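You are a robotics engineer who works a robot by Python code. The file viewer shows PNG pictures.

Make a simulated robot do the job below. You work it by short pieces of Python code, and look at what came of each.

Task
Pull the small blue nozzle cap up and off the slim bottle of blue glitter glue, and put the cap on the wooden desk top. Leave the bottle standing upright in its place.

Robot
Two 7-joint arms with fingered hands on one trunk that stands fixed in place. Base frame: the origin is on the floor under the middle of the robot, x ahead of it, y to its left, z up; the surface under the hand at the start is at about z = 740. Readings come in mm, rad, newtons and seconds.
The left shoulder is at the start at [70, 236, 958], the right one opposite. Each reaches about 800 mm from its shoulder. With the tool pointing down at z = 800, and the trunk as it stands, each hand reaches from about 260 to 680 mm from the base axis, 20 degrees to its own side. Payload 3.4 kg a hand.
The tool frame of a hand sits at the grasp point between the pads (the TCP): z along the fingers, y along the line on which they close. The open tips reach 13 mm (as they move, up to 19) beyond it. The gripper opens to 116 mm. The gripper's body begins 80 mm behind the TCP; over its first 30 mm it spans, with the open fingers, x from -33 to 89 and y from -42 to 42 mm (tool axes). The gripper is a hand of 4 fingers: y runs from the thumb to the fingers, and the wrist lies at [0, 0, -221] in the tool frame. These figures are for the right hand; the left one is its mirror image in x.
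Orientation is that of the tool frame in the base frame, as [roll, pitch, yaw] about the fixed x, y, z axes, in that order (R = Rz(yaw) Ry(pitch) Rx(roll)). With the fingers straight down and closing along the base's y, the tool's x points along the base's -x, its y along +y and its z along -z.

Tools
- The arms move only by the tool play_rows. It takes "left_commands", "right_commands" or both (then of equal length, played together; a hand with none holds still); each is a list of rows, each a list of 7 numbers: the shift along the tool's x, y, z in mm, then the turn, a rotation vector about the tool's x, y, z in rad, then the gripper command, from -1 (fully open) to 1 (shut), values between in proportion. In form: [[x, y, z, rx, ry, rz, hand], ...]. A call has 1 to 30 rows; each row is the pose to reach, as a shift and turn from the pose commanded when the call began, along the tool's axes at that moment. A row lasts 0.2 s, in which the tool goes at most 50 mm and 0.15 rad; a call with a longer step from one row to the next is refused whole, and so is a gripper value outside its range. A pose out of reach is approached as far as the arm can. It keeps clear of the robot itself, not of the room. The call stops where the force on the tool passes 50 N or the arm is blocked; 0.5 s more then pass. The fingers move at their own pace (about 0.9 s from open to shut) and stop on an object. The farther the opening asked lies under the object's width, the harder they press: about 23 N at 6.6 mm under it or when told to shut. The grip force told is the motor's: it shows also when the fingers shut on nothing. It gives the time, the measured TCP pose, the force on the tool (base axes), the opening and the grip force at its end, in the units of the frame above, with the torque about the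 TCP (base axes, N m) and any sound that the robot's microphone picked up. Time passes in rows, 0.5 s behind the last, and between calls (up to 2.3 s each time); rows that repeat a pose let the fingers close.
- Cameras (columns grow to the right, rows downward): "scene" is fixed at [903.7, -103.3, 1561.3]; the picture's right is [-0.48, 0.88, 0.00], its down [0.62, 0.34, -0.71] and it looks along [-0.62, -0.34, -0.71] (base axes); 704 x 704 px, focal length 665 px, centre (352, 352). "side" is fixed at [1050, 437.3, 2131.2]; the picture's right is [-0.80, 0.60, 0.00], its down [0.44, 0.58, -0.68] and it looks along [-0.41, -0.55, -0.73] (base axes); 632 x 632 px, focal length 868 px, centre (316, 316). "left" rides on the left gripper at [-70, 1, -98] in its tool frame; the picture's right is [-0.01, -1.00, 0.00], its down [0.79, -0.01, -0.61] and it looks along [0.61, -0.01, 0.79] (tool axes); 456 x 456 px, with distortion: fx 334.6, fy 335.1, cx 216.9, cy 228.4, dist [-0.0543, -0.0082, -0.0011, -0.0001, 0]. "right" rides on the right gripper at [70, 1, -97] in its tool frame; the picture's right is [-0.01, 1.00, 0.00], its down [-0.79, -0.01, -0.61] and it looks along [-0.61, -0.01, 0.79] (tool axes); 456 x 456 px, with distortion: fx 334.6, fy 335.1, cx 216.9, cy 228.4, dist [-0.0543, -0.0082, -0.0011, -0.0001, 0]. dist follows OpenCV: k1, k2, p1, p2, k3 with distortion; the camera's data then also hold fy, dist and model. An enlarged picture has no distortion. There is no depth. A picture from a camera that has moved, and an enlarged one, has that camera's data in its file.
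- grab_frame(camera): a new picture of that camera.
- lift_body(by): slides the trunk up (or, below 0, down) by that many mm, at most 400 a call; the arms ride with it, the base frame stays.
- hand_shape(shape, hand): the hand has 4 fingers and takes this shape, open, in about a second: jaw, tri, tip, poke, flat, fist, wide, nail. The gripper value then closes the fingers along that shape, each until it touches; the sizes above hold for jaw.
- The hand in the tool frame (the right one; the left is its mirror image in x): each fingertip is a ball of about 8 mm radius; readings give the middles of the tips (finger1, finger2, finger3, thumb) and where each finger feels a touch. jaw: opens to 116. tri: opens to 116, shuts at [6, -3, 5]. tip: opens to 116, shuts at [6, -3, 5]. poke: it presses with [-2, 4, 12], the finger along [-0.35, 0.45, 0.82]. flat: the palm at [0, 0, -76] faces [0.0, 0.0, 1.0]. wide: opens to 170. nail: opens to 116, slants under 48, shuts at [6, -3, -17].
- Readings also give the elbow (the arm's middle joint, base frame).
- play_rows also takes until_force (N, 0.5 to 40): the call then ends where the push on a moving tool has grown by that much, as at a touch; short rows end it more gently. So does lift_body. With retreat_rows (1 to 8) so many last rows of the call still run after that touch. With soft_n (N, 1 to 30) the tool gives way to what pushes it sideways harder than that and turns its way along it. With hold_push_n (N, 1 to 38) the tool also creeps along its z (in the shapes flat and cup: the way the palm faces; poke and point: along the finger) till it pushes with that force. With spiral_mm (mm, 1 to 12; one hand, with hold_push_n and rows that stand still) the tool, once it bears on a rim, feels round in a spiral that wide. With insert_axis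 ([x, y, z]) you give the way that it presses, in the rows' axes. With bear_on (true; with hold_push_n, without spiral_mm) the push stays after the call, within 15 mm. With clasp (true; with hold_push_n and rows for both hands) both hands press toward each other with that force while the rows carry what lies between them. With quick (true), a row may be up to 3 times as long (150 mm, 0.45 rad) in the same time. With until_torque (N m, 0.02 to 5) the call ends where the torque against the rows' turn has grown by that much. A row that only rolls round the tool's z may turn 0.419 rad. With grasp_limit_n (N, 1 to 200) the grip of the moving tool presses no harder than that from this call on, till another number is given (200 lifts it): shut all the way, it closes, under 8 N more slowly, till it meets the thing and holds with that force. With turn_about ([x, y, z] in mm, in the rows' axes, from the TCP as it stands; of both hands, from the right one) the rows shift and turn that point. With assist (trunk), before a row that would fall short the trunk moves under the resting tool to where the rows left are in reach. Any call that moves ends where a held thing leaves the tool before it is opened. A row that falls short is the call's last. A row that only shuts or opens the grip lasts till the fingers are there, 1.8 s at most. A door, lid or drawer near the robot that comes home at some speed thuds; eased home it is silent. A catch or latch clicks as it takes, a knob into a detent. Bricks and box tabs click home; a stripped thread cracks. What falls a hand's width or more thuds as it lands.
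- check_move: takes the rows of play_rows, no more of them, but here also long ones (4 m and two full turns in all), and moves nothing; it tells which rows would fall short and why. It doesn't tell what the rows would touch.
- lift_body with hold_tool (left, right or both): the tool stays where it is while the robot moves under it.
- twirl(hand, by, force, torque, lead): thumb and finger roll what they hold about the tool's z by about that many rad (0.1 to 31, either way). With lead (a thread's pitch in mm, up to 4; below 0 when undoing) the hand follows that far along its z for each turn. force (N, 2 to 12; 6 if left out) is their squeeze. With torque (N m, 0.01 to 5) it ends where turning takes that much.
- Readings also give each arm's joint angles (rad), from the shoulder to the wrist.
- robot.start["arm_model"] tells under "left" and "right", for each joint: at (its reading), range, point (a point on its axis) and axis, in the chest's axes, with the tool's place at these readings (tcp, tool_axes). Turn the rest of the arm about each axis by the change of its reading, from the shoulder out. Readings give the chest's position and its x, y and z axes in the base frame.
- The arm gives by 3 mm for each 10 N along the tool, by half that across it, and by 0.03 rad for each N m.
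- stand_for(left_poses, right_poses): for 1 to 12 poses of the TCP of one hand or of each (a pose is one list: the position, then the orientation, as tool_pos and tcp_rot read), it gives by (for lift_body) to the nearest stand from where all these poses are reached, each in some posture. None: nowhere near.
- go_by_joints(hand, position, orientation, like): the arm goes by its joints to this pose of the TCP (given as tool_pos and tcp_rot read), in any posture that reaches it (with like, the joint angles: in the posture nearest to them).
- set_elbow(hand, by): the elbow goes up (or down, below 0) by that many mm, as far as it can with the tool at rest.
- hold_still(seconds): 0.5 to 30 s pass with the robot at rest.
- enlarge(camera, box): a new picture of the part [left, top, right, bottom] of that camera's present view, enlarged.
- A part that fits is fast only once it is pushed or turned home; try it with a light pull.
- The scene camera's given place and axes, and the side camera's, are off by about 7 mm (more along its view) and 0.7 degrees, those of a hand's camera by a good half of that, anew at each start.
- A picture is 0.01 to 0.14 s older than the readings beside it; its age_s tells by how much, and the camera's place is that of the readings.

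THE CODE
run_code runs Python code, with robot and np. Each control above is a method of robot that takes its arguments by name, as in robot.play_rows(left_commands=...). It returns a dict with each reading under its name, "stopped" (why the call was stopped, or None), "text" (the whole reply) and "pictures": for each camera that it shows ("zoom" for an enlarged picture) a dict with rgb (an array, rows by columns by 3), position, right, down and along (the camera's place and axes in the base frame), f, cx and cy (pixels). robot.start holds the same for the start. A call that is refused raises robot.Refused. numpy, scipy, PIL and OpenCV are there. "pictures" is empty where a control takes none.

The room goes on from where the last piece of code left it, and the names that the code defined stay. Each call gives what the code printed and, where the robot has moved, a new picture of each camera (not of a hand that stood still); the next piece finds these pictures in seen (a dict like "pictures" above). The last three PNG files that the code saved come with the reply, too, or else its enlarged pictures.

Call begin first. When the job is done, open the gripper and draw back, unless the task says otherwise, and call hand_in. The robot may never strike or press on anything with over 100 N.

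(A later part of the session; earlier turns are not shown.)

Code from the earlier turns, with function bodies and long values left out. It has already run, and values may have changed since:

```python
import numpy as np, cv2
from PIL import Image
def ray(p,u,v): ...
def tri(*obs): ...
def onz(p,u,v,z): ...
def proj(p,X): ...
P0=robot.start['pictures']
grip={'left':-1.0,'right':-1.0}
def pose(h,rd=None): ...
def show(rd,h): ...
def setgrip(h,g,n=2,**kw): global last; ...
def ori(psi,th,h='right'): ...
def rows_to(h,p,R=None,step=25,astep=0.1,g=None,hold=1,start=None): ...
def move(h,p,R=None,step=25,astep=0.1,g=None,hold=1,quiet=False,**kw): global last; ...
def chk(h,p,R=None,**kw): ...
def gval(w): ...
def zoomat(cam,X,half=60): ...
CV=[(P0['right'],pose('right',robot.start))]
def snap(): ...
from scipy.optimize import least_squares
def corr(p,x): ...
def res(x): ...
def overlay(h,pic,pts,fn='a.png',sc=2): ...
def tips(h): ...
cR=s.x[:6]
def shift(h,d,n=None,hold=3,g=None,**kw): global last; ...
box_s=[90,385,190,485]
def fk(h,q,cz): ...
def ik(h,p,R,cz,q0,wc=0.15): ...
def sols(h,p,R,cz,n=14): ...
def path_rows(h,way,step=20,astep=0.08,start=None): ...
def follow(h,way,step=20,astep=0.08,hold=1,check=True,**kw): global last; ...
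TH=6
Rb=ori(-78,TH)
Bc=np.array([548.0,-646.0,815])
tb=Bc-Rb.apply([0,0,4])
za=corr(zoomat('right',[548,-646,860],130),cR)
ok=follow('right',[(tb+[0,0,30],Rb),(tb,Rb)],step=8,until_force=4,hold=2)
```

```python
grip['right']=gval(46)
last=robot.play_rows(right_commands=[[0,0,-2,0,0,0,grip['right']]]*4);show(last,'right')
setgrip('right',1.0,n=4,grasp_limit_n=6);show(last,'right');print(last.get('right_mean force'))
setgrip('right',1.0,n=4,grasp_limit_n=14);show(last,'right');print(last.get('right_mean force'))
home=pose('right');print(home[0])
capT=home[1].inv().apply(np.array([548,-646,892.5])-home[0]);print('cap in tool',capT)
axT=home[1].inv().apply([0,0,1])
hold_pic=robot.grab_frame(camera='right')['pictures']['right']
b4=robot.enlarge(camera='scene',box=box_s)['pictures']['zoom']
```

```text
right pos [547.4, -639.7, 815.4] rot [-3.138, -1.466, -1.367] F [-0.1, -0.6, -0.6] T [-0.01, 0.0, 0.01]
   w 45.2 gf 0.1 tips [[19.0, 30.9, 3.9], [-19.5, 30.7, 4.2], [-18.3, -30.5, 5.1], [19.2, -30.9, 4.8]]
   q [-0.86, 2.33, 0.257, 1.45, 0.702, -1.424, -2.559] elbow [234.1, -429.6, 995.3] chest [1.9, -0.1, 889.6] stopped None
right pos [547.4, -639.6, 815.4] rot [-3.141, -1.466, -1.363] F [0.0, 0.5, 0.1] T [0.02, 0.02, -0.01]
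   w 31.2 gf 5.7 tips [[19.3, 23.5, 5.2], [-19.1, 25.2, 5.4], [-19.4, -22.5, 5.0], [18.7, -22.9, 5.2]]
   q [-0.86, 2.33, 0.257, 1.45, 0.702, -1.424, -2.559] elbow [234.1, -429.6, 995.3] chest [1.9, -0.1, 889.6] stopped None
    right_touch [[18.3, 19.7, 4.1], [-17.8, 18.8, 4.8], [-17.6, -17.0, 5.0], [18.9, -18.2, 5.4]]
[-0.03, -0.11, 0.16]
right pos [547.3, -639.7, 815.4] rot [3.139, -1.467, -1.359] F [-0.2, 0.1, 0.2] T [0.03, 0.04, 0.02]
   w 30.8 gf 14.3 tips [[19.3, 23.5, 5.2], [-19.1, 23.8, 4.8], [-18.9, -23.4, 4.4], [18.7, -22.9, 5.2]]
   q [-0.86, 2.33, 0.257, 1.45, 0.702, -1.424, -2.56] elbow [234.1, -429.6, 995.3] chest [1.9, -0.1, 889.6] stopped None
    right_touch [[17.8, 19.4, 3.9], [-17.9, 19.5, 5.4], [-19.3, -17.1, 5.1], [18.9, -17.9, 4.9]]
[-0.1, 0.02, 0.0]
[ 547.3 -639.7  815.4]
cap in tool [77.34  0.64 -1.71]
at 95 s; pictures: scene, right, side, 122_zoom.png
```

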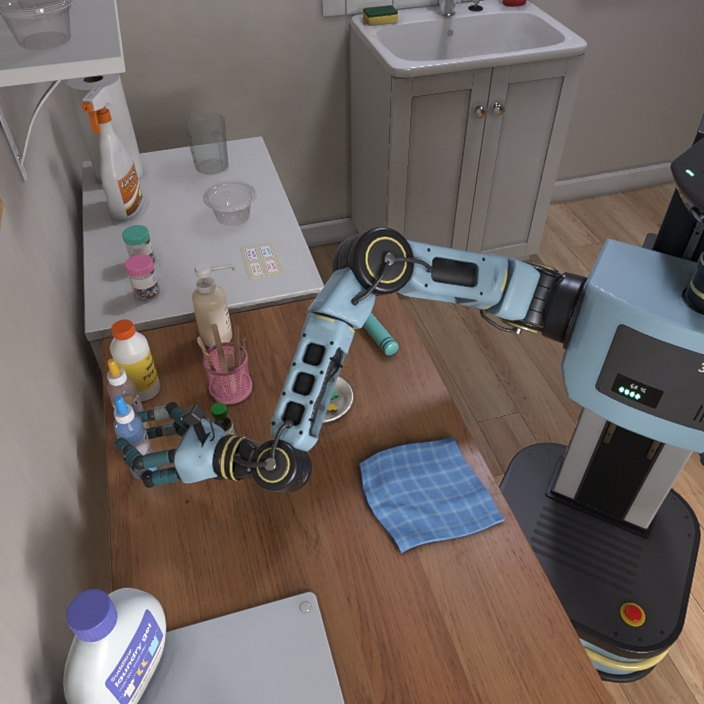

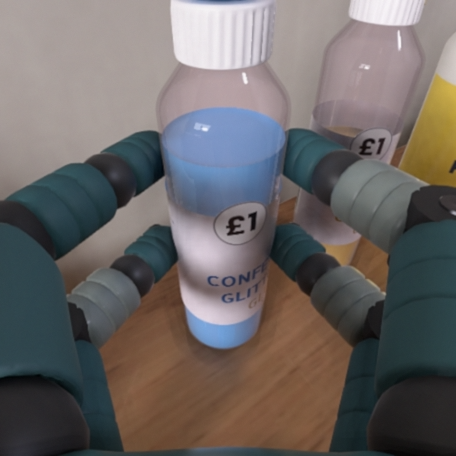

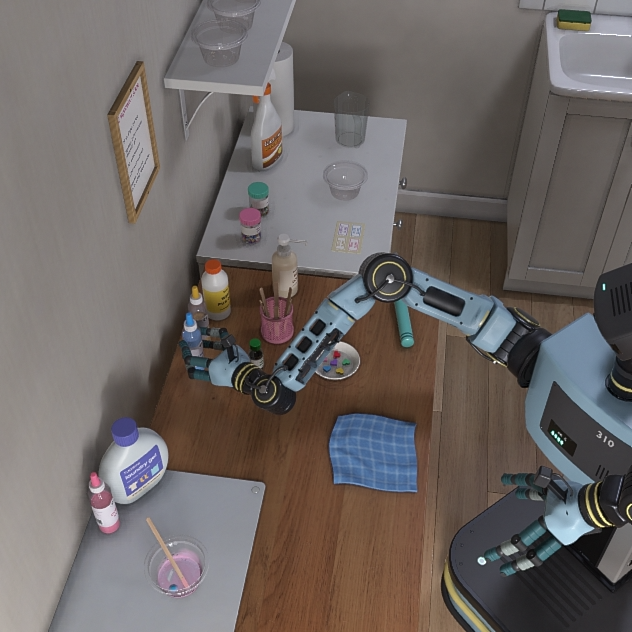

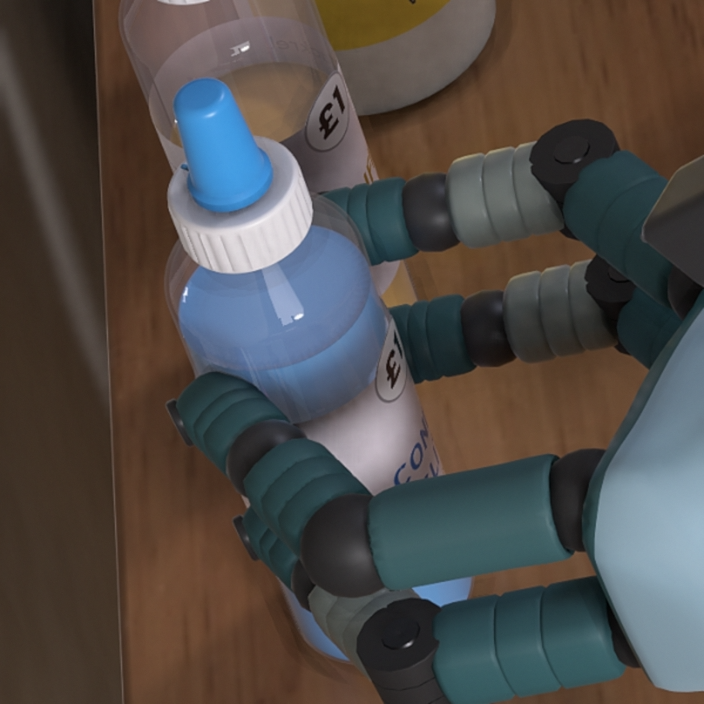

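```python
CL=[]
def snapL():
    CL.append(robot.grab_frame(camera='left')['pictures']['left'])
for p,psi,th in (([480,-100,950],-60,25),([500,-170,880],-65,30),([520,-200,900],-95,40),([480,-190,900],-35,40),([470,-230,940],-55,60),([500,-90,860],-75,15)):
    ok=follow('left',[(p,ori(psi,th,'left'))],step=25,astep=0.1,hold=2)
    if ok: snapL()
ims=[c['rgb'] for c in CL]+[np.zeros((456,456,3),np.uint8)]*(6-len(CL))
Image.fromarray(np.vstack([np.hstack(ims[:3]),np.hstack(ims[3:6])])).save('a.png')
```

```text
left pos [481.7, -98.3, 949.6] rot [-3.133, 1.135, 2.105] F [0.1, 0.9, 0.2] T [-0.01, 0.02, 0.01]
   w 115.8 gf 0.1 tips [[-19.1, 65.7, 5.3], [19.3, 65.4, 4.6], [18.4, -65.8, 5.0], [-19.2, -66.6, 3.9]]
   q [2.171, 0.578, -1.707, 1.911, -1.524, 0.522, -1.026] elbow [271.6, 363.3, 1020.6] chest [2.8, -1.3, 886.7] stopped None
    right_touch [[18.8, 18.6, 3.9], [-18.5, 19.4, 4.8], [-18.6, -16.5, 5.3], [18.6, -17.7, 5.5]]
left pos [499.9, -172.6, 880.8] rot [3.131, 1.048, 2.0] F [0.7, -0.3, -0.6] T [-0.02, -0.01, 0.01]
   w 115.8 gf 0.2 tips [[-19.1, 65.7, 5.3], [19.3, 65.4, 4.6], [18.4, -65.8, 5.0], [-19.2, -66.6, 3.9]]
   q [2.023, 0.298, -1.745, 1.672, -1.504, 0.483, -1.164] elbow [316.1, 286.7, 1002.5] chest [2.5, -0.2, 888.3] stopped None
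    right_touch [[18.0, 19.0, 4.5], [-19.1, 19.4, 5.1], [-18.7, -17.1, 4.5], [19.4, -17.8, 5.4]]
left pos [518.7, -200.0, 898.9] rot [-3.136, 0.871, 1.489] F [0.1, 0.4, -0.2] T [0.01, 0.0, 0.0]
   w 115.8 gf 0.1 tips [[-19.1, 65.7, 5.3], [19.3, 65.4, 4.6], [18.4, -65.8, 5.0], [-19.2, -66.6, 3.9]]
   q [1.799, -0.093, -1.36, 0.792, -0.949, 1.211, -2.335] elbow [331.5, 184.4, 953.3] chest [2.7, -0.6, 888.3] stopped None
    right_touch [[18.1, 19.0, 4.2], [-17.7, 19.2, 4.6], [-19.6, -17.1, 4.9], [18.3, -18.8, 4.9]]
left pos [480.7, -190.6, 899.1] rot [-3.139, 0.876, 2.53] F [0.9, 0.3, 0.0] T [0.0, 0.04, -0.04]
   w 115.8 gf 0.1 tips [[-19.1, 65.7, 5.3], [19.3, 65.4, 4.6], [18.4, -65.8, 5.0], [-19.2, -66.6, 3.9]]
   q [2.41, -0.03, -1.869, 1.566, -1.511, 0.812, -0.412] elbow [258.4, 198.7, 1087.9] chest [2.0, -1.8, 888.3] stopped None
    right_touch [[18.2, 18.5, 3.7], [-17.3, 18.8, 5.0], [-18.9, -17.6, 5.1], [17.9, -18.6, 5.4]]
left pos [471.4, -228.2, 939.3] rot [3.14, 0.543, 2.202] F [-0.3, -0.4, -0.2] T [-0.02, 0.01, 0.01]
   w 115.8 gf 0.0 tips [[-19.1, 65.7, 5.3], [19.3, 65.4, 4.6], [18.4, -65.8, 5.0], [-19.2, -66.6, 3.9]]
   q [2.222, -0.3, -1.6, 0.827, -1.091, 1.288, -1.312] elbow [271.3, 128.8, 1040.3] chest [2.1, -2.1, 888.3] stopped None
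    right_touch [[18.2, 18.9, 4.6], [-17.7, 18.4, 4.9], [-18.7, -17.2, 5.6], [18.7, -17.4, 4.6]]
["left hand out of reach, approached as far as the arm can: row 5 (row 5: the arm would meet the robot's body; short by 4.0 mm and 0.035 rad)"]
left pos [501.8, -87.9, 856.4] rot [3.104, 1.305, 1.799] F [-0.2, -1.2, -1.1] T [0.04, 0.0, 0.02]
   w 115.8 gf 0.1 tips [[-19.1, 65.7, 5.3], [19.3, 65.4, 4.6], [18.4, -65.8, 5.0], [-19.2, -66.6, 3.9]]
   q [1.567, 0.686, -1.482, 1.857, -1.187, 0.372, -1.957] elbow [299.2, 388.9, 891.2] chest [2.1, -1.0, 888.8] stopped None
    right_touch [[18.3, 18.7, 3.3], [-18.3, 19.5, 5.2], [-19.4, -17.0, 5.5], [18.8, -18.4, 4.7]]
at 107 s; pictures: scene, left, side, a.png
```

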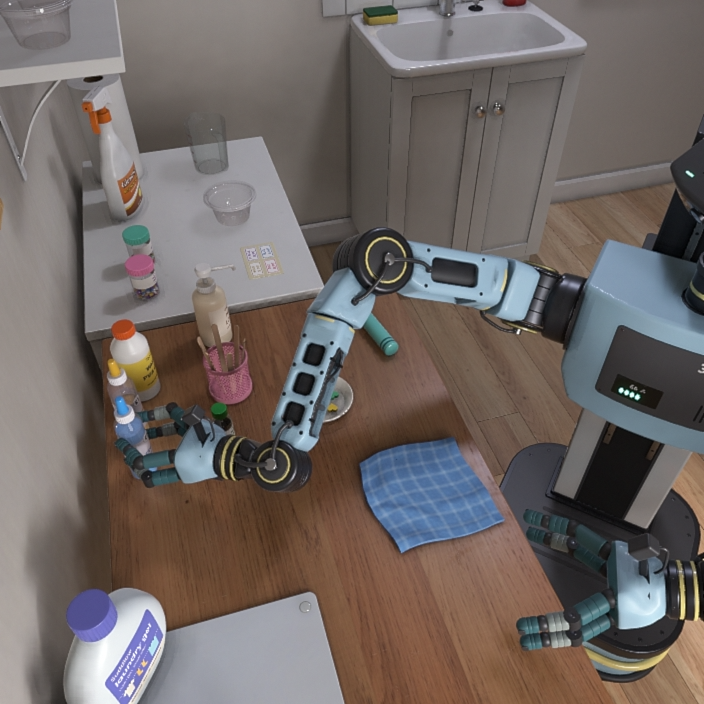

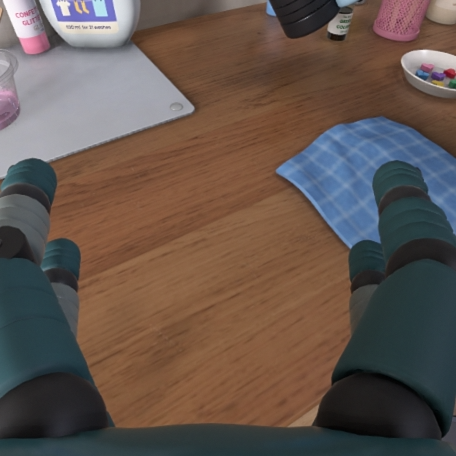

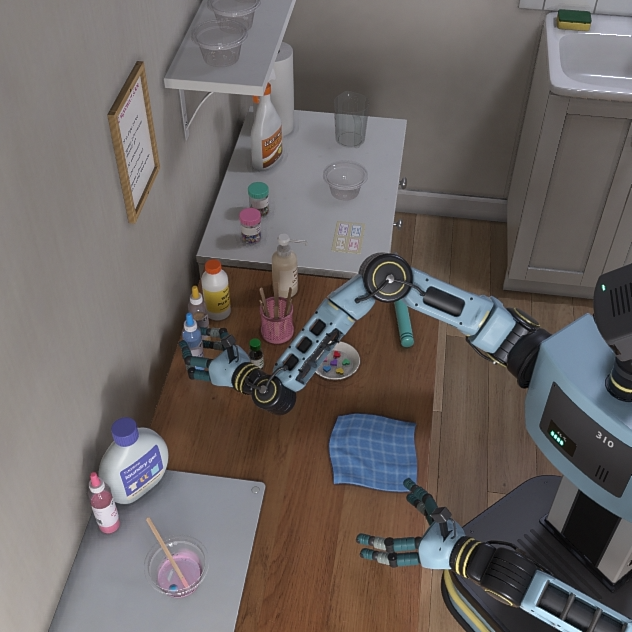

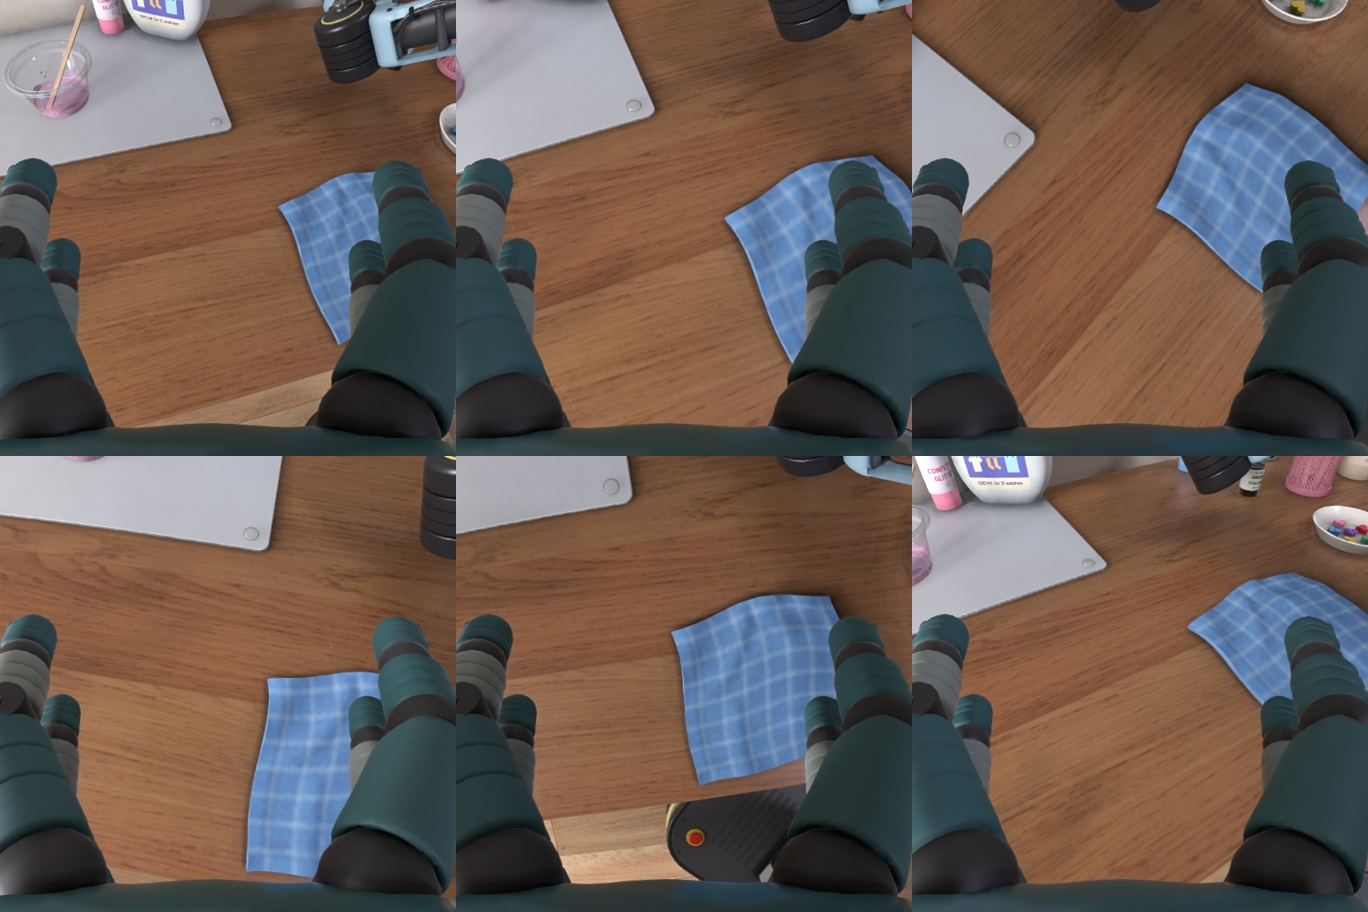

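```python
CL2=CL+[P0['left']]
oL={'hole':{0:(216,122),1:(178,105.5),2:(100.5,140),3:(251.5,78),4:(155.5,30.5),5:(176,107)},
'A':{0:(279,208),1:(269,218),2:(245,207),3:(268,222),4:(216,176),5:(276,172)},
'B':{0:(339,344),3:(247,414),4:(245,328),6:(279,85)},
'C':{1:(418,156),2:(335,84),4:(373,140)},
'yel':{2:(386,6),5:(436,82)}}
Rc0=corr(P0['right'],cR)
oR={'hole':[(Rc0,(268,285)),(corr(CV[5][0],cR),(93,369))],'A':[(Rc0,(331,221))],'C':[(Rc0,(248,153))],'yel':[(Rc0,(166,92)),(corr(CV[4][0],cR),(222,326))]}
nl=list(oL);XL=np.array([tri(*[(CL2[i],*uv) for i,uv in oL[n].items()])[0] for n in nl])
def resL(x):
    r=[]
    for k,n in enumerate(nl):
        X=x[6+3*k:9+3*k]
        for i,uv in oL[n].items(): r+=list((proj(corr(CL2[i],x),X)-uv)/1.0)
        for p,uv in oR.get(n,[]): r+=list((proj(p,X)-uv)/1.5)
    return np.r_[r,x[:3]/3,x[3:6]/0.006]
sL=least_squares(resL,np.r_[np.zeros(6),XL.ravel()],loss='soft_l1',x_scale=np.r_[1,1,1,.003,.003,.003,np.ones(XL.size)])
cL=sL.x[:6];print(cL[:3],cL[3:]*1000,np.sqrt(np.mean(sL.fun**2)),np.sqrt(np.diag(np.linalg.inv(sL.jac.T@sL.jac)))[:3])
for k,n in enumerate(nl):print(n,XL[k],sL.x[6+3*k:9+3*k])
overlay('left',corr(seen['left'],cL),[(t,8) for t in tips('left')])
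ok=follow('left',[([500,-20,960],ori(-55,40,'left')),([470,20,1010],ori(-55,40,'left'))],step=25)
```

```text
[-0.92 -2.27 -6.63] [4.12 1.16 7.55] 0.6796181613687394 [1.44 1.86 1.65]
hole [ 610.8 -321.1  740.2] [ 612.64 -324.85  744.97]
A [ 487.5 -248.3  738.7] [ 488.5  -250.46  742.67]
B [ 373.8 -144.8  740.7] [ 376.26 -145.31  743.18]
C [ 387.1 -364.7  738.4] [ 386.97 -367.01  743.69]
yel [ 323.3 -447.3  748.3] [ 316.12 -456.15  748.79]
left pos [467.9, 23.0, 1010.2] rot [-3.128, 0.875, 2.189] F [0.4, 0.5, 0.5] T [0.0, -0.01, 0.0]
   w 115.8 gf 0.0 tips [[-19.1, 65.7, 5.3], [19.3, 65.4, 4.6], [18.4, -65.8, 5.0], [-19.2, -66.6, 3.9]]
   q [2.262, 0.773, -1.531, 1.789, -1.098, 1.082, -1.37] elbow [235.6, 406.8, 1025.3] chest [1.9, -0.8, 888.7] stopped None
    right_touch [[18.2, 18.9, 4.0], [-18.1, 18.4, 5.3], [-19.3, -16.6, 5.1], [19.1, -17.5, 5.8]]
at 109 s; pictures: scene, left, side, a.png
```

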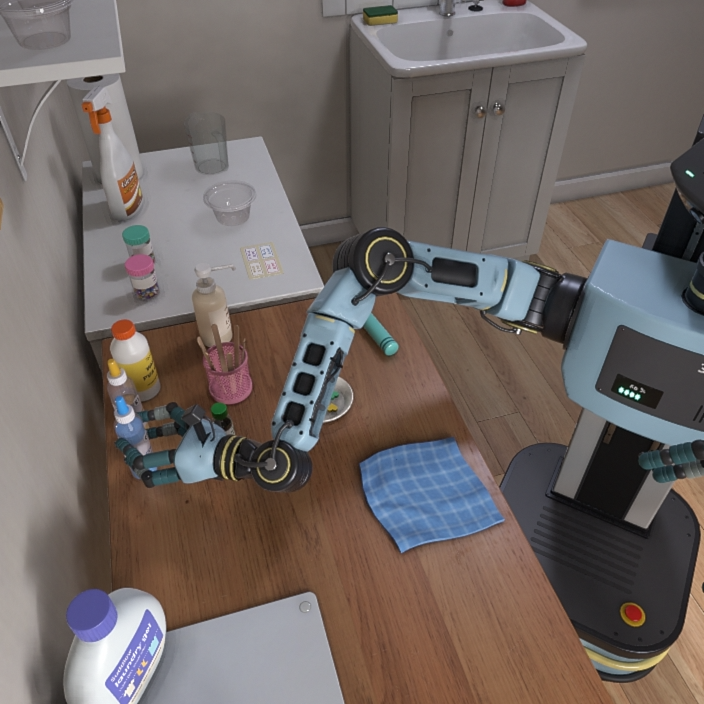

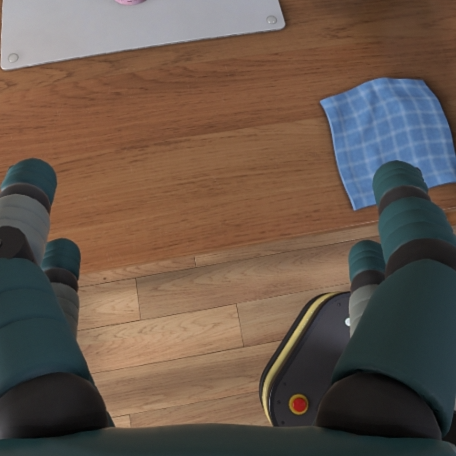

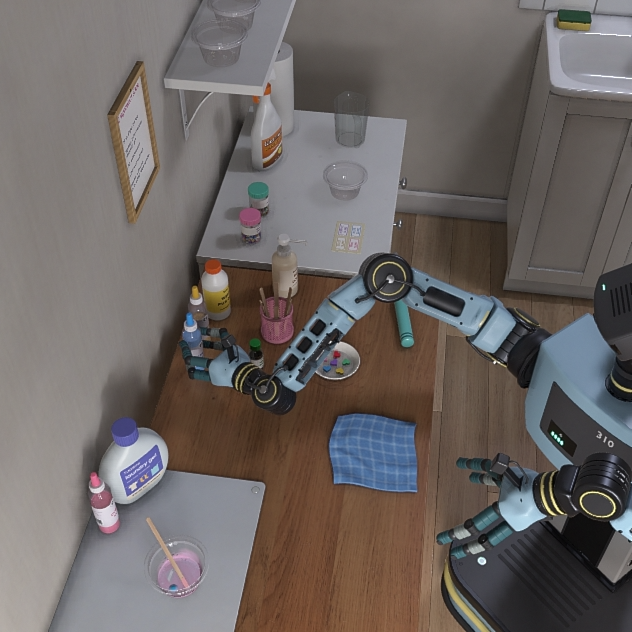

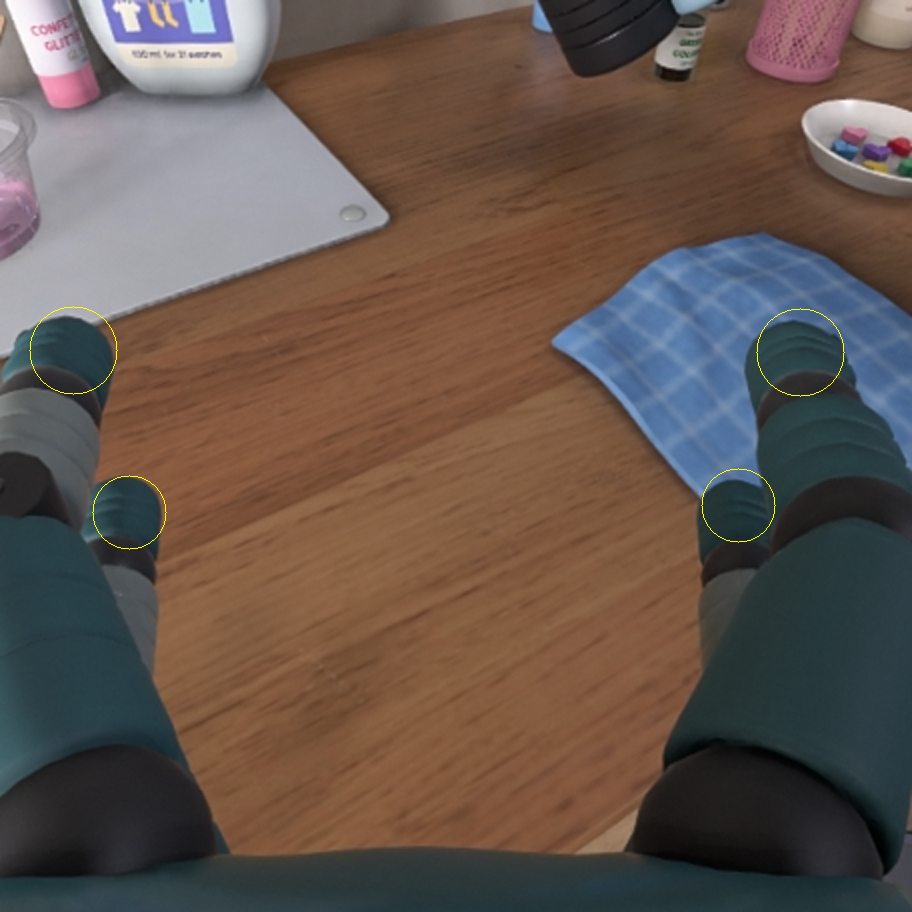

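```python
shift('right',[0,0,10],n=3,hold=4)
ok=follow('right',[(home[0]+[0,0,62],Rb),([538,-575,880],ori(-76,TH))],step=10,hold=3)
print(last.get('right_mean force'))
```

```text
right [545.9, -640.5, 826.5] Fm [-0.15, 0.14, -1.27] F [0.1, -0.8, -1.6] w 31.1 13.7 touch [[19.3, 19.3, 4.0], [-17.9, 19.5, 5.0], [-18.7, -18.3, 4.3], [18.5, -18.0, 4.8]] None []
right pos [536.8, -575.0, 878.0] rot [-3.138, -1.467, -1.335] F [0.1, 0.1, -1.3] T [-0.01, 0.01, 0.01]
   w 30.6 gf 14.0 tips [[19.3, 23.5, 5.2], [-19.6, 23.9, 4.8], [-18.9, -23.4, 4.4], [18.7, -22.9, 5.2]]
   q [-0.646, 2.367, 0.288, 1.667, 0.764, -1.587, -2.642] elbow [210.2, -421.4, 1030.1] chest [3.9, -0.8, 888.2] stopped None
    right_touch [[19.4, 19.4, 3.9], [-17.9, 19.0, 5.7], [-19.3, -18.2, 4.9], [18.6, -18.5, 5.6]]
[-0.58, 0.38, -1.36]
at 115 s; pictures: scene, right, side
```

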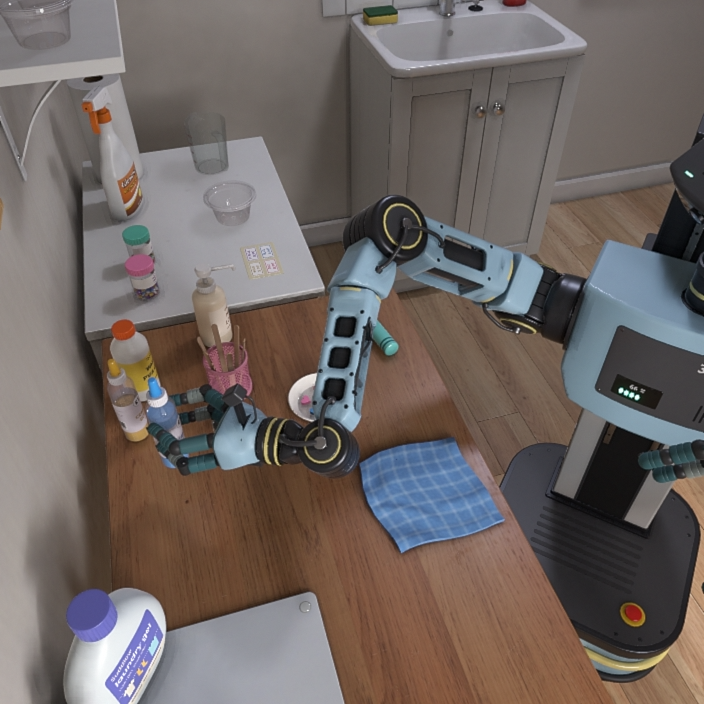

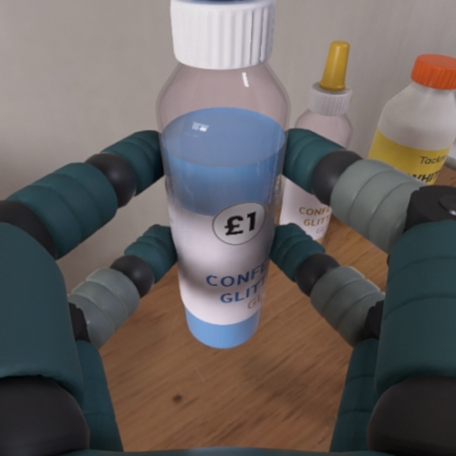

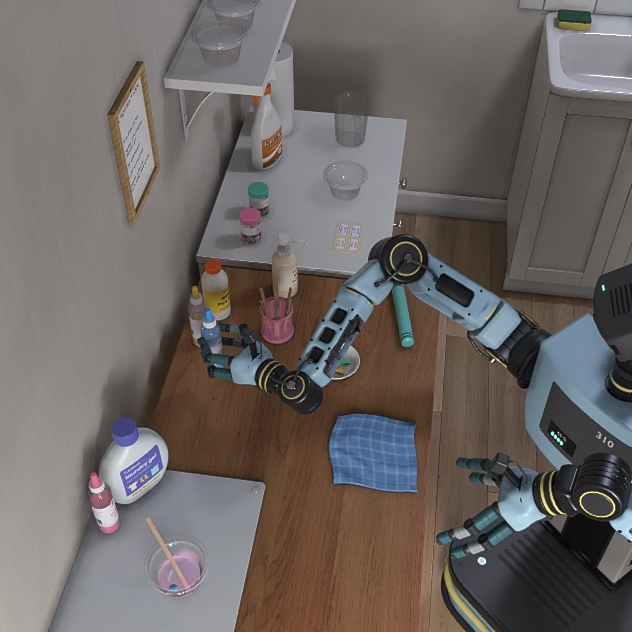

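```python
ok=follow('right',[([555,-530,880],ori(-60,TH)),([590,-470,870],ori(-35,TH)),([600,-390,860],ori(-10,TH))],step=15,astep=0.06)
ok=ok and follow('right',[([585,-300,860],ori(15,TH)),([545,-225,850],ori(38,TH)),([510,-185,840],ori(50,TH))],step=15,astep=0.06,hold=3)
print(last.get('right_mean force'))
p,R=pose('right');cap=p+R.apply(capT);print(cap,R.apply(axT))
```

```text
right pos [599.7, -389.5, 860.0] rot [3.121, -1.464, -0.154] F [-0.4, -0.4, -1.7] T [0.0, 0.02, 0.03]
   w 30.3 gf 14.0 tips [[19.3, 23.5, 5.2], [-19.6, 23.9, 4.8], [-18.9, -23.4, 4.4], [18.7, -22.9, 5.2]]
   q [-0.258, 2.042, 0.056, 2.128, 0.0, -0.782, -2.648] elbow [130.1, -480.3, 1000.8] chest [3.6, -0.8, 888.3] stopped None
    right_touch [[19.3, 19.5, 4.0], [-17.2, 18.8, 4.5], [-19.2, -17.2, 5.7], [18.3, -18.2, 4.1]]
right pos [509.5, -185.4, 841.5] rot [-3.116, -1.465, 0.849] F [0.3, -0.9, -1.2] T [0.01, -0.03, 0.01]
   w 30.3 gf 14.1 tips [[19.0, 22.7, 4.6], [-19.6, 23.9, 4.8], [-18.9, -23.4, 4.4], [18.7, -22.9, 5.2]]
   q [-0.955, 1.602, 0.876, 2.176, -0.166, 0.246, -3.026] elbow [104.0, -509.9, 890.9] chest [3.5, -0.8, 888.3] stopped None
    right_touch [[19.0, 19.1, 4.2], [-18.2, 18.9, 5.7], [-18.8, -18.1, 4.7], [19.3, -17.9, 4.3]]
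[-0.01, 0.39, -1.28]
[ 514.3  -180.99  918.59] [ 0. -0.  1.]
at 125 s; pictures: scene, right, side
```

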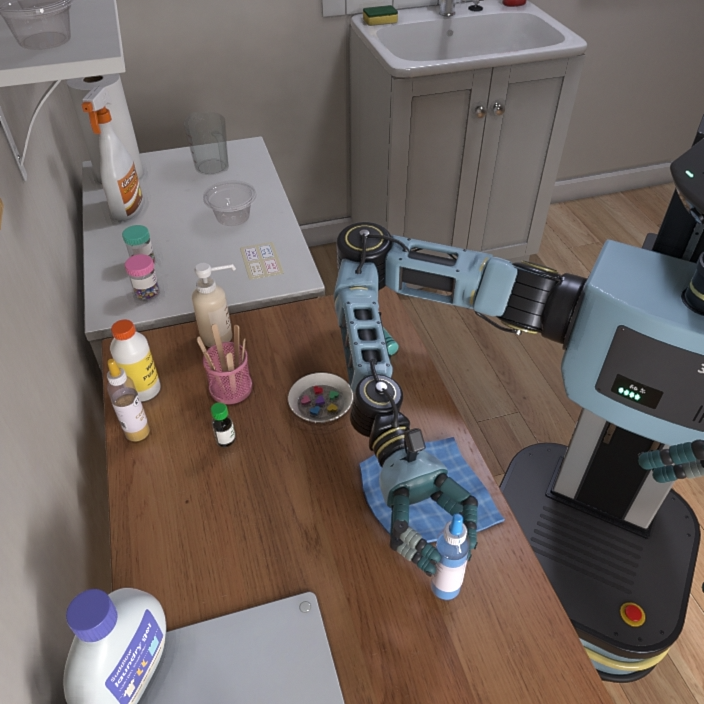

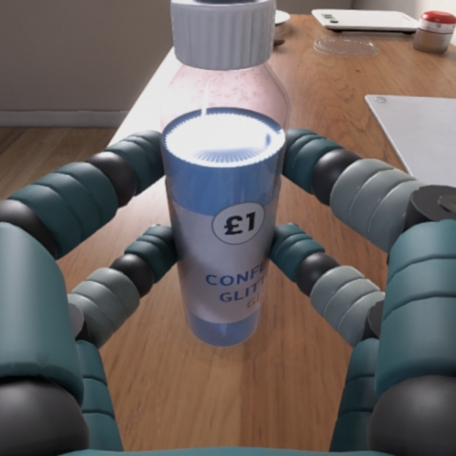

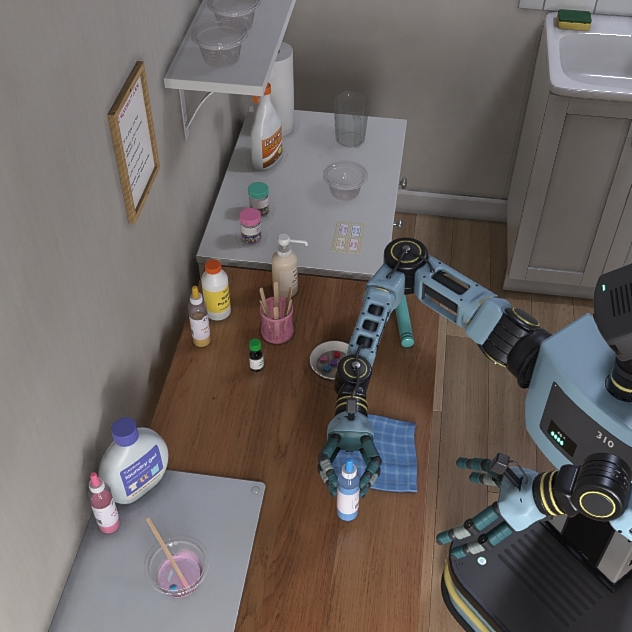

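```python
RL=ori(-70,40,'left');hd=np.array([0.342,-0.94,0])
tL=cap-RL.apply([19,0,4.5])
grip['left']=gval(36)
ok=follow('left',[(tL-hd*95+[0,0,30],ori(-70,30,'left'))],step=20,hold=2)
L1=corr(zoomat('left',cap,60),cL)
ok=ok and follow('left',[(tL-hd*32+[0,0,22],RL)],step=12,hold=2)
L2=corr(zoomat('left',cap,60),cL)
for L in (L1,L2): print(proj(L,cap+[0,0,11.3]),proj(L,cap-[0,0,12.9]))
```

```text
left pos [486.4, -98.7, 966.1] rot [3.131, 1.041, 1.915] F [0.5, -0.8, 0.1] T [-0.01, -0.02, 0.0]
   w 34.8 gf 0.0 tips [[-19.4, 25.4, 5.2], [19.2, 25.5, 4.5], [19.1, -25.4, 5.0], [-19.0, -25.7, 5.4]]
   q [2.033, 0.524, -1.518, 1.693, -1.152, 0.749, -1.555] elbow [293.2, 348.9, 999.9] chest [3.7, -1.2, 888.4] stopped None
    right_touch [[19.0, 19.1, 3.7], [-18.0, 19.5, 5.7], [-19.0, -18.4, 5.1], [19.5, -17.9, 4.6]]
left pos [507.0, -162.4, 960.1] rot [3.141, 0.876, 1.916] F [-0.4, 0.8, 0.3] T [0.03, 0.02, 0.0]
   w 34.8 gf 0.0 tips [[-19.4, 25.4, 5.2], [19.2, 25.5, 4.5], [19.1, -25.4, 5.0], [-19.0, -25.7, 5.0]]
   q [2.051, 0.187, -1.518, 1.302, -1.101, 0.944, -1.623] elbow [313.1, 259.8, 1015.1] chest [3.8, -1.3, 888.4] stopped None
    right_touch [[19.4, 19.0, 4.6], [-17.8, 19.3, 4.2], [-19.7, -18.0, 5.8], [19.2, -18.1, 5.4]]
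[230.52 218.47] [229.7  315.43]
[236.92 231.63] [235.98 283.08]
at 129 s; pictures: scene, left, side, 158_zoom.png, 162_zoom.png
```

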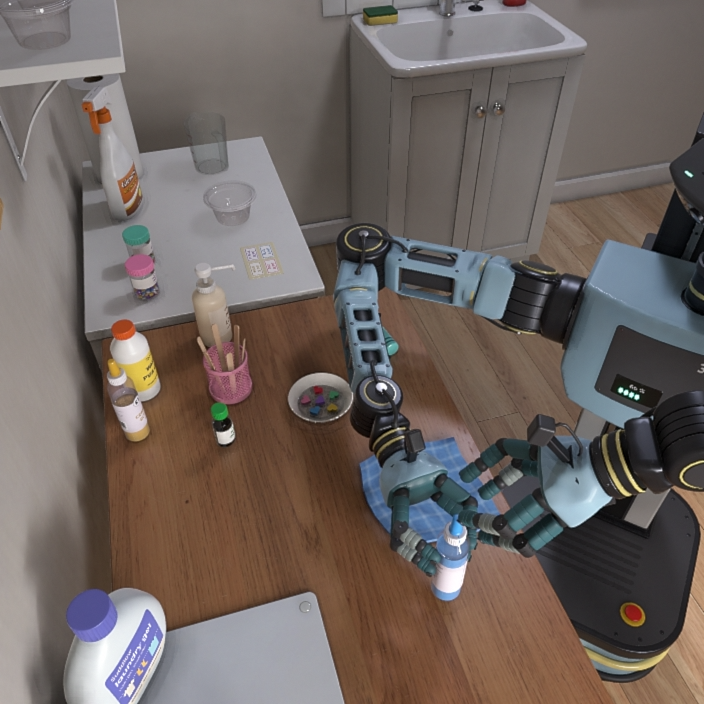

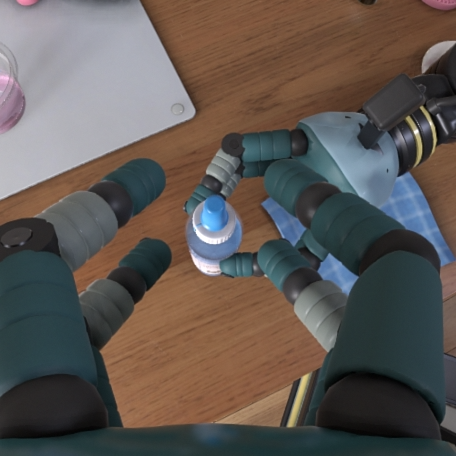

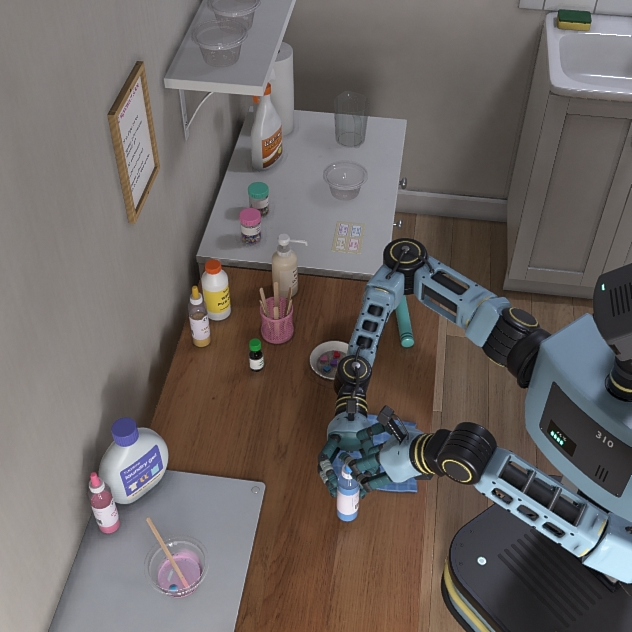

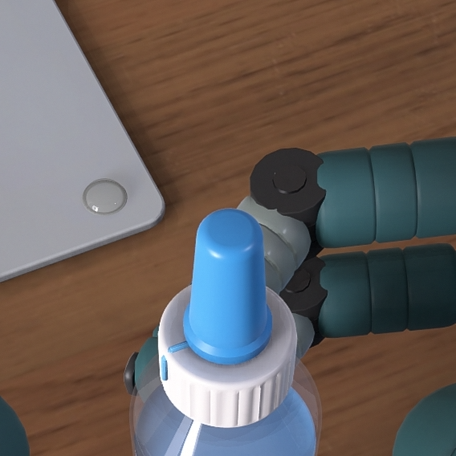

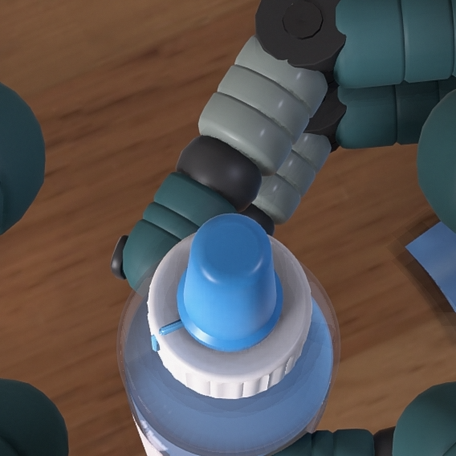

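```python
tp=tri((L1,229.5,229),(L2,230,245));bs=tri((L1,228,328),(L2,231,299));print(tp,bs,cap)
capL=np.array([(tp[0][0]+bs[0][0])/2,(tp[0][1]+bs[0][1])/2,cap[2]])
tL=capL-RL.apply([19,0,4.5])
ok=follow('left',[(tL,RL)],step=8,hold=3,until_force=4)
L3=corr(zoomat('left',capL,70),cL)
print(proj(L3,tp[0]),proj(L3,bs[0]),[proj(L3,t) for t in tips('left')],[t.round(1) for t in tips('left')])
zb=zoomat('scene',capL,45)
zc=zoomat('side',capL,45)
```

```text
(array([ 514.2, -179.3,  929.3]), [0.4, 0.4]) (array([ 514. , -178.7,  905.1]), [0.2, 0.2]) [ 514.3  -180.99  918.59]
left pos [515.9, -187.2, 934.3] rot [-3.14, 0.876, 1.916] F [-0.5, -0.4, 0.1] T [-0.01, 0.0, 0.0]
   w 34.8 gf 0.0 tips [[-19.4, 25.4, 5.2], [19.2, 25.5, 4.5], [19.1, -25.4, 5.0], [-19.0, -25.7, 5.0]]
   q [2.009, 0.105, -1.543, 1.237, -1.131, 0.899, -1.628] elbow [317.3, 233.8, 1003.0] chest [1.9, -1.7, 888.2] stopped None
    right_touch [[18.9, 19.0, 4.0], [-18.5, 18.7, 4.5], [-18.6, -18.5, 5.6], [19.4, -18.7, 5.2]]
[237.73 230.23] [238.67 263.11] [array([ 16.77, -12.96]), array([ 52.62, 252.67]), array([438.68, 249.16]), array([478.21,  -8.51])] [array([ 545.4, -194.1,  945.8]), array([ 536.9, -170.3,  916.6]), array([ 489.1, -187.9,  916.5]), array([ 497.1, -210.9,  945.7])]
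at 131 s; pictures: scene, left, side, 167_zoom.png, 169_zoom.png, 171_zoom.png
```

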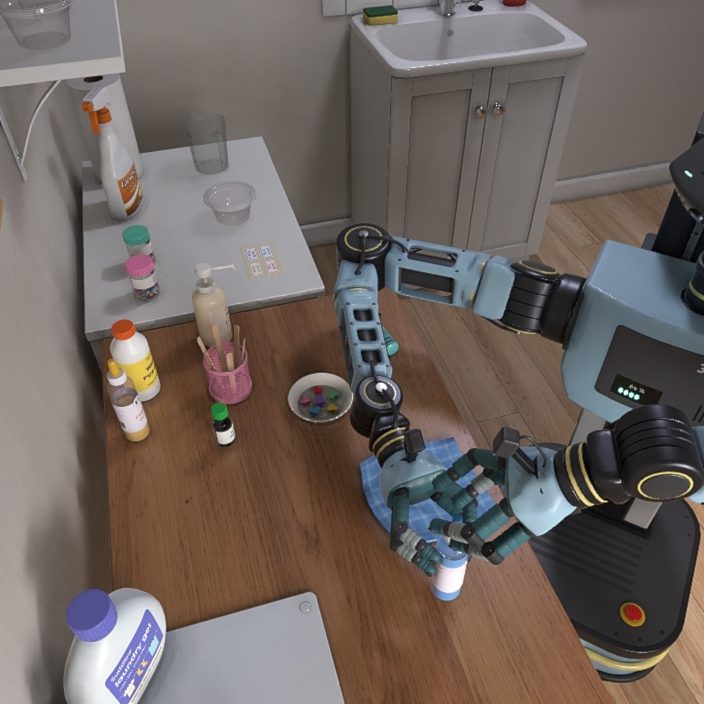

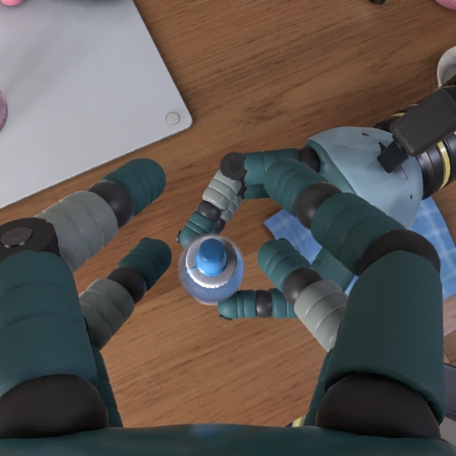

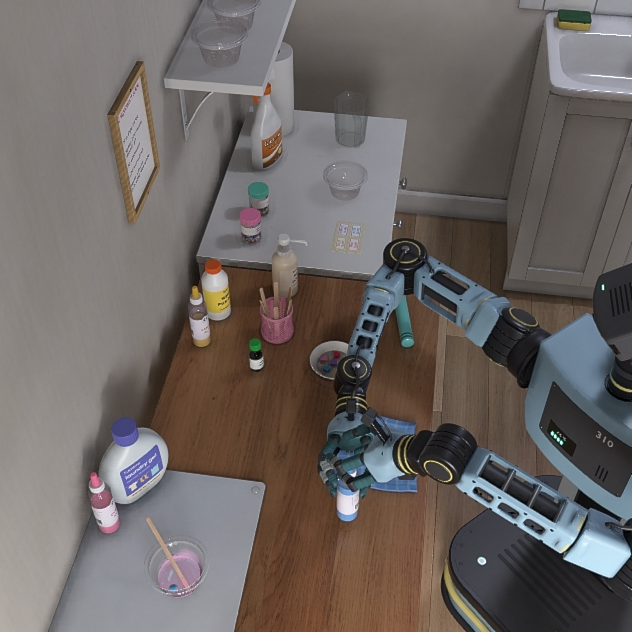

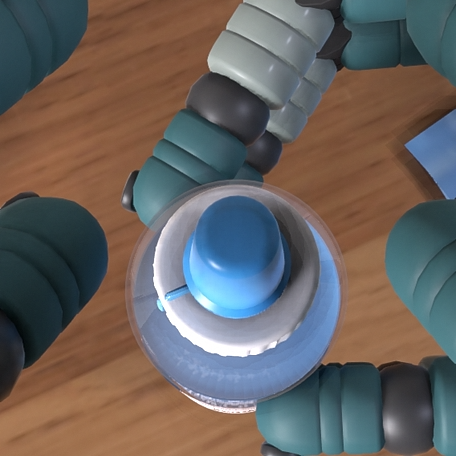

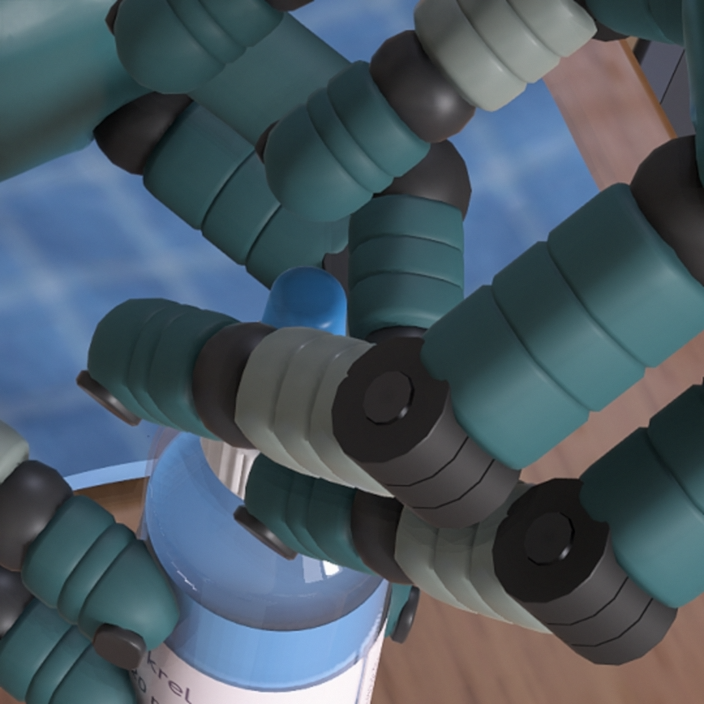

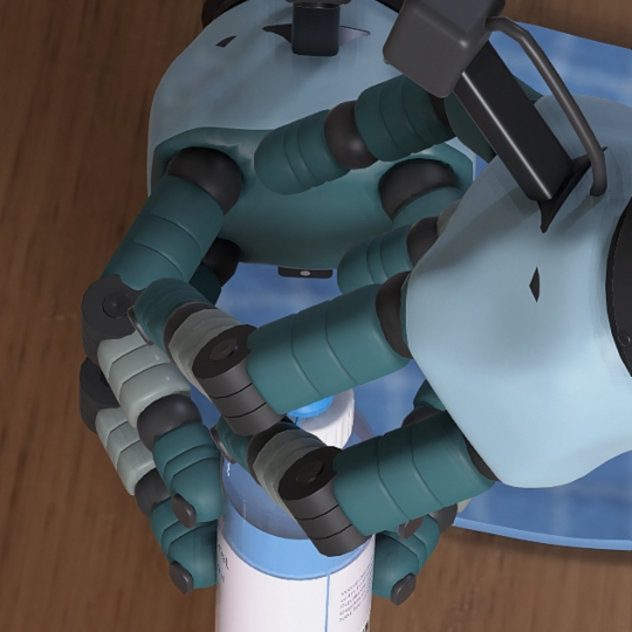

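```python
grip['left']=gval(22)
last=robot.play_rows(left_commands=[[-0.9,1.3,0.5,0,0,0,grip['left']]]*4);show(last,'left')
L4=zoomat('left',capL,70)
setgrip('left',1.0,n=4,grasp_limit_n=7);show(last,'left');print(last['left_mean force'],last['right_mean force'],last['right_finger_force'])
L5=zoomat('left',capL,70)
```

```text
left pos [517.9, -189.5, 935.3] rot [-3.14, 0.876, 1.916] F [0.3, 0.1, -0.5] T [0.02, -0.04, -0.01]
   w 19.9 gf 0.0 tips [[-19.6, 15.2, 2.7], [19.6, 16.0, 3.1], [19.3, -16.3, 3.2], [-19.5, -15.8, 4.0]]
   q [2.007, 0.099, -1.541, 1.223, -1.129, 0.902, -1.637] elbow [319.0, 236.0, 1005.4] chest [1.9, -1.7, 888.2] stopped None
    right_touch [[19.9, 18.4, 3.9], [-18.3, 18.9, 4.9], [-18.4, -17.7, 4.7], [18.4, -17.4, 5.1]]
left pos [517.8, -189.5, 935.3] rot [-3.14, 0.876, 1.916] F [-0.2, -0.5, 1.2] T [-0.01, -0.01, -0.07]
   w 2.5 gf 7.1 tips [[-19.2, 5.8, 4.1], [18.1, 11.7, 4.9], [19.2, -11.2, 5.1], [-18.8, -5.9, 3.3]]
   q [2.007, 0.098, -1.541, 1.223, -1.129, 0.902, -1.637] elbow [315.7, 234.8, 1002.9] chest [1.9, -1.7, 888.2] stopped None
    left_touch [None, [20.3, 5.8, 3.3], [18.0, -6.1, 6.2], None]
    right_touch [[18.8, 18.6, 3.6], [-17.5, 19.5, 4.8], [-18.8, -17.9, 4.7], [18.3, -18.4, 5.2]]
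[-0.33, 0.27, 0.05] [0.13, 0.1, -1.56] 13.8
at 134 s; pictures: scene, left, side, 175_zoom.png, 178_zoom.png
```

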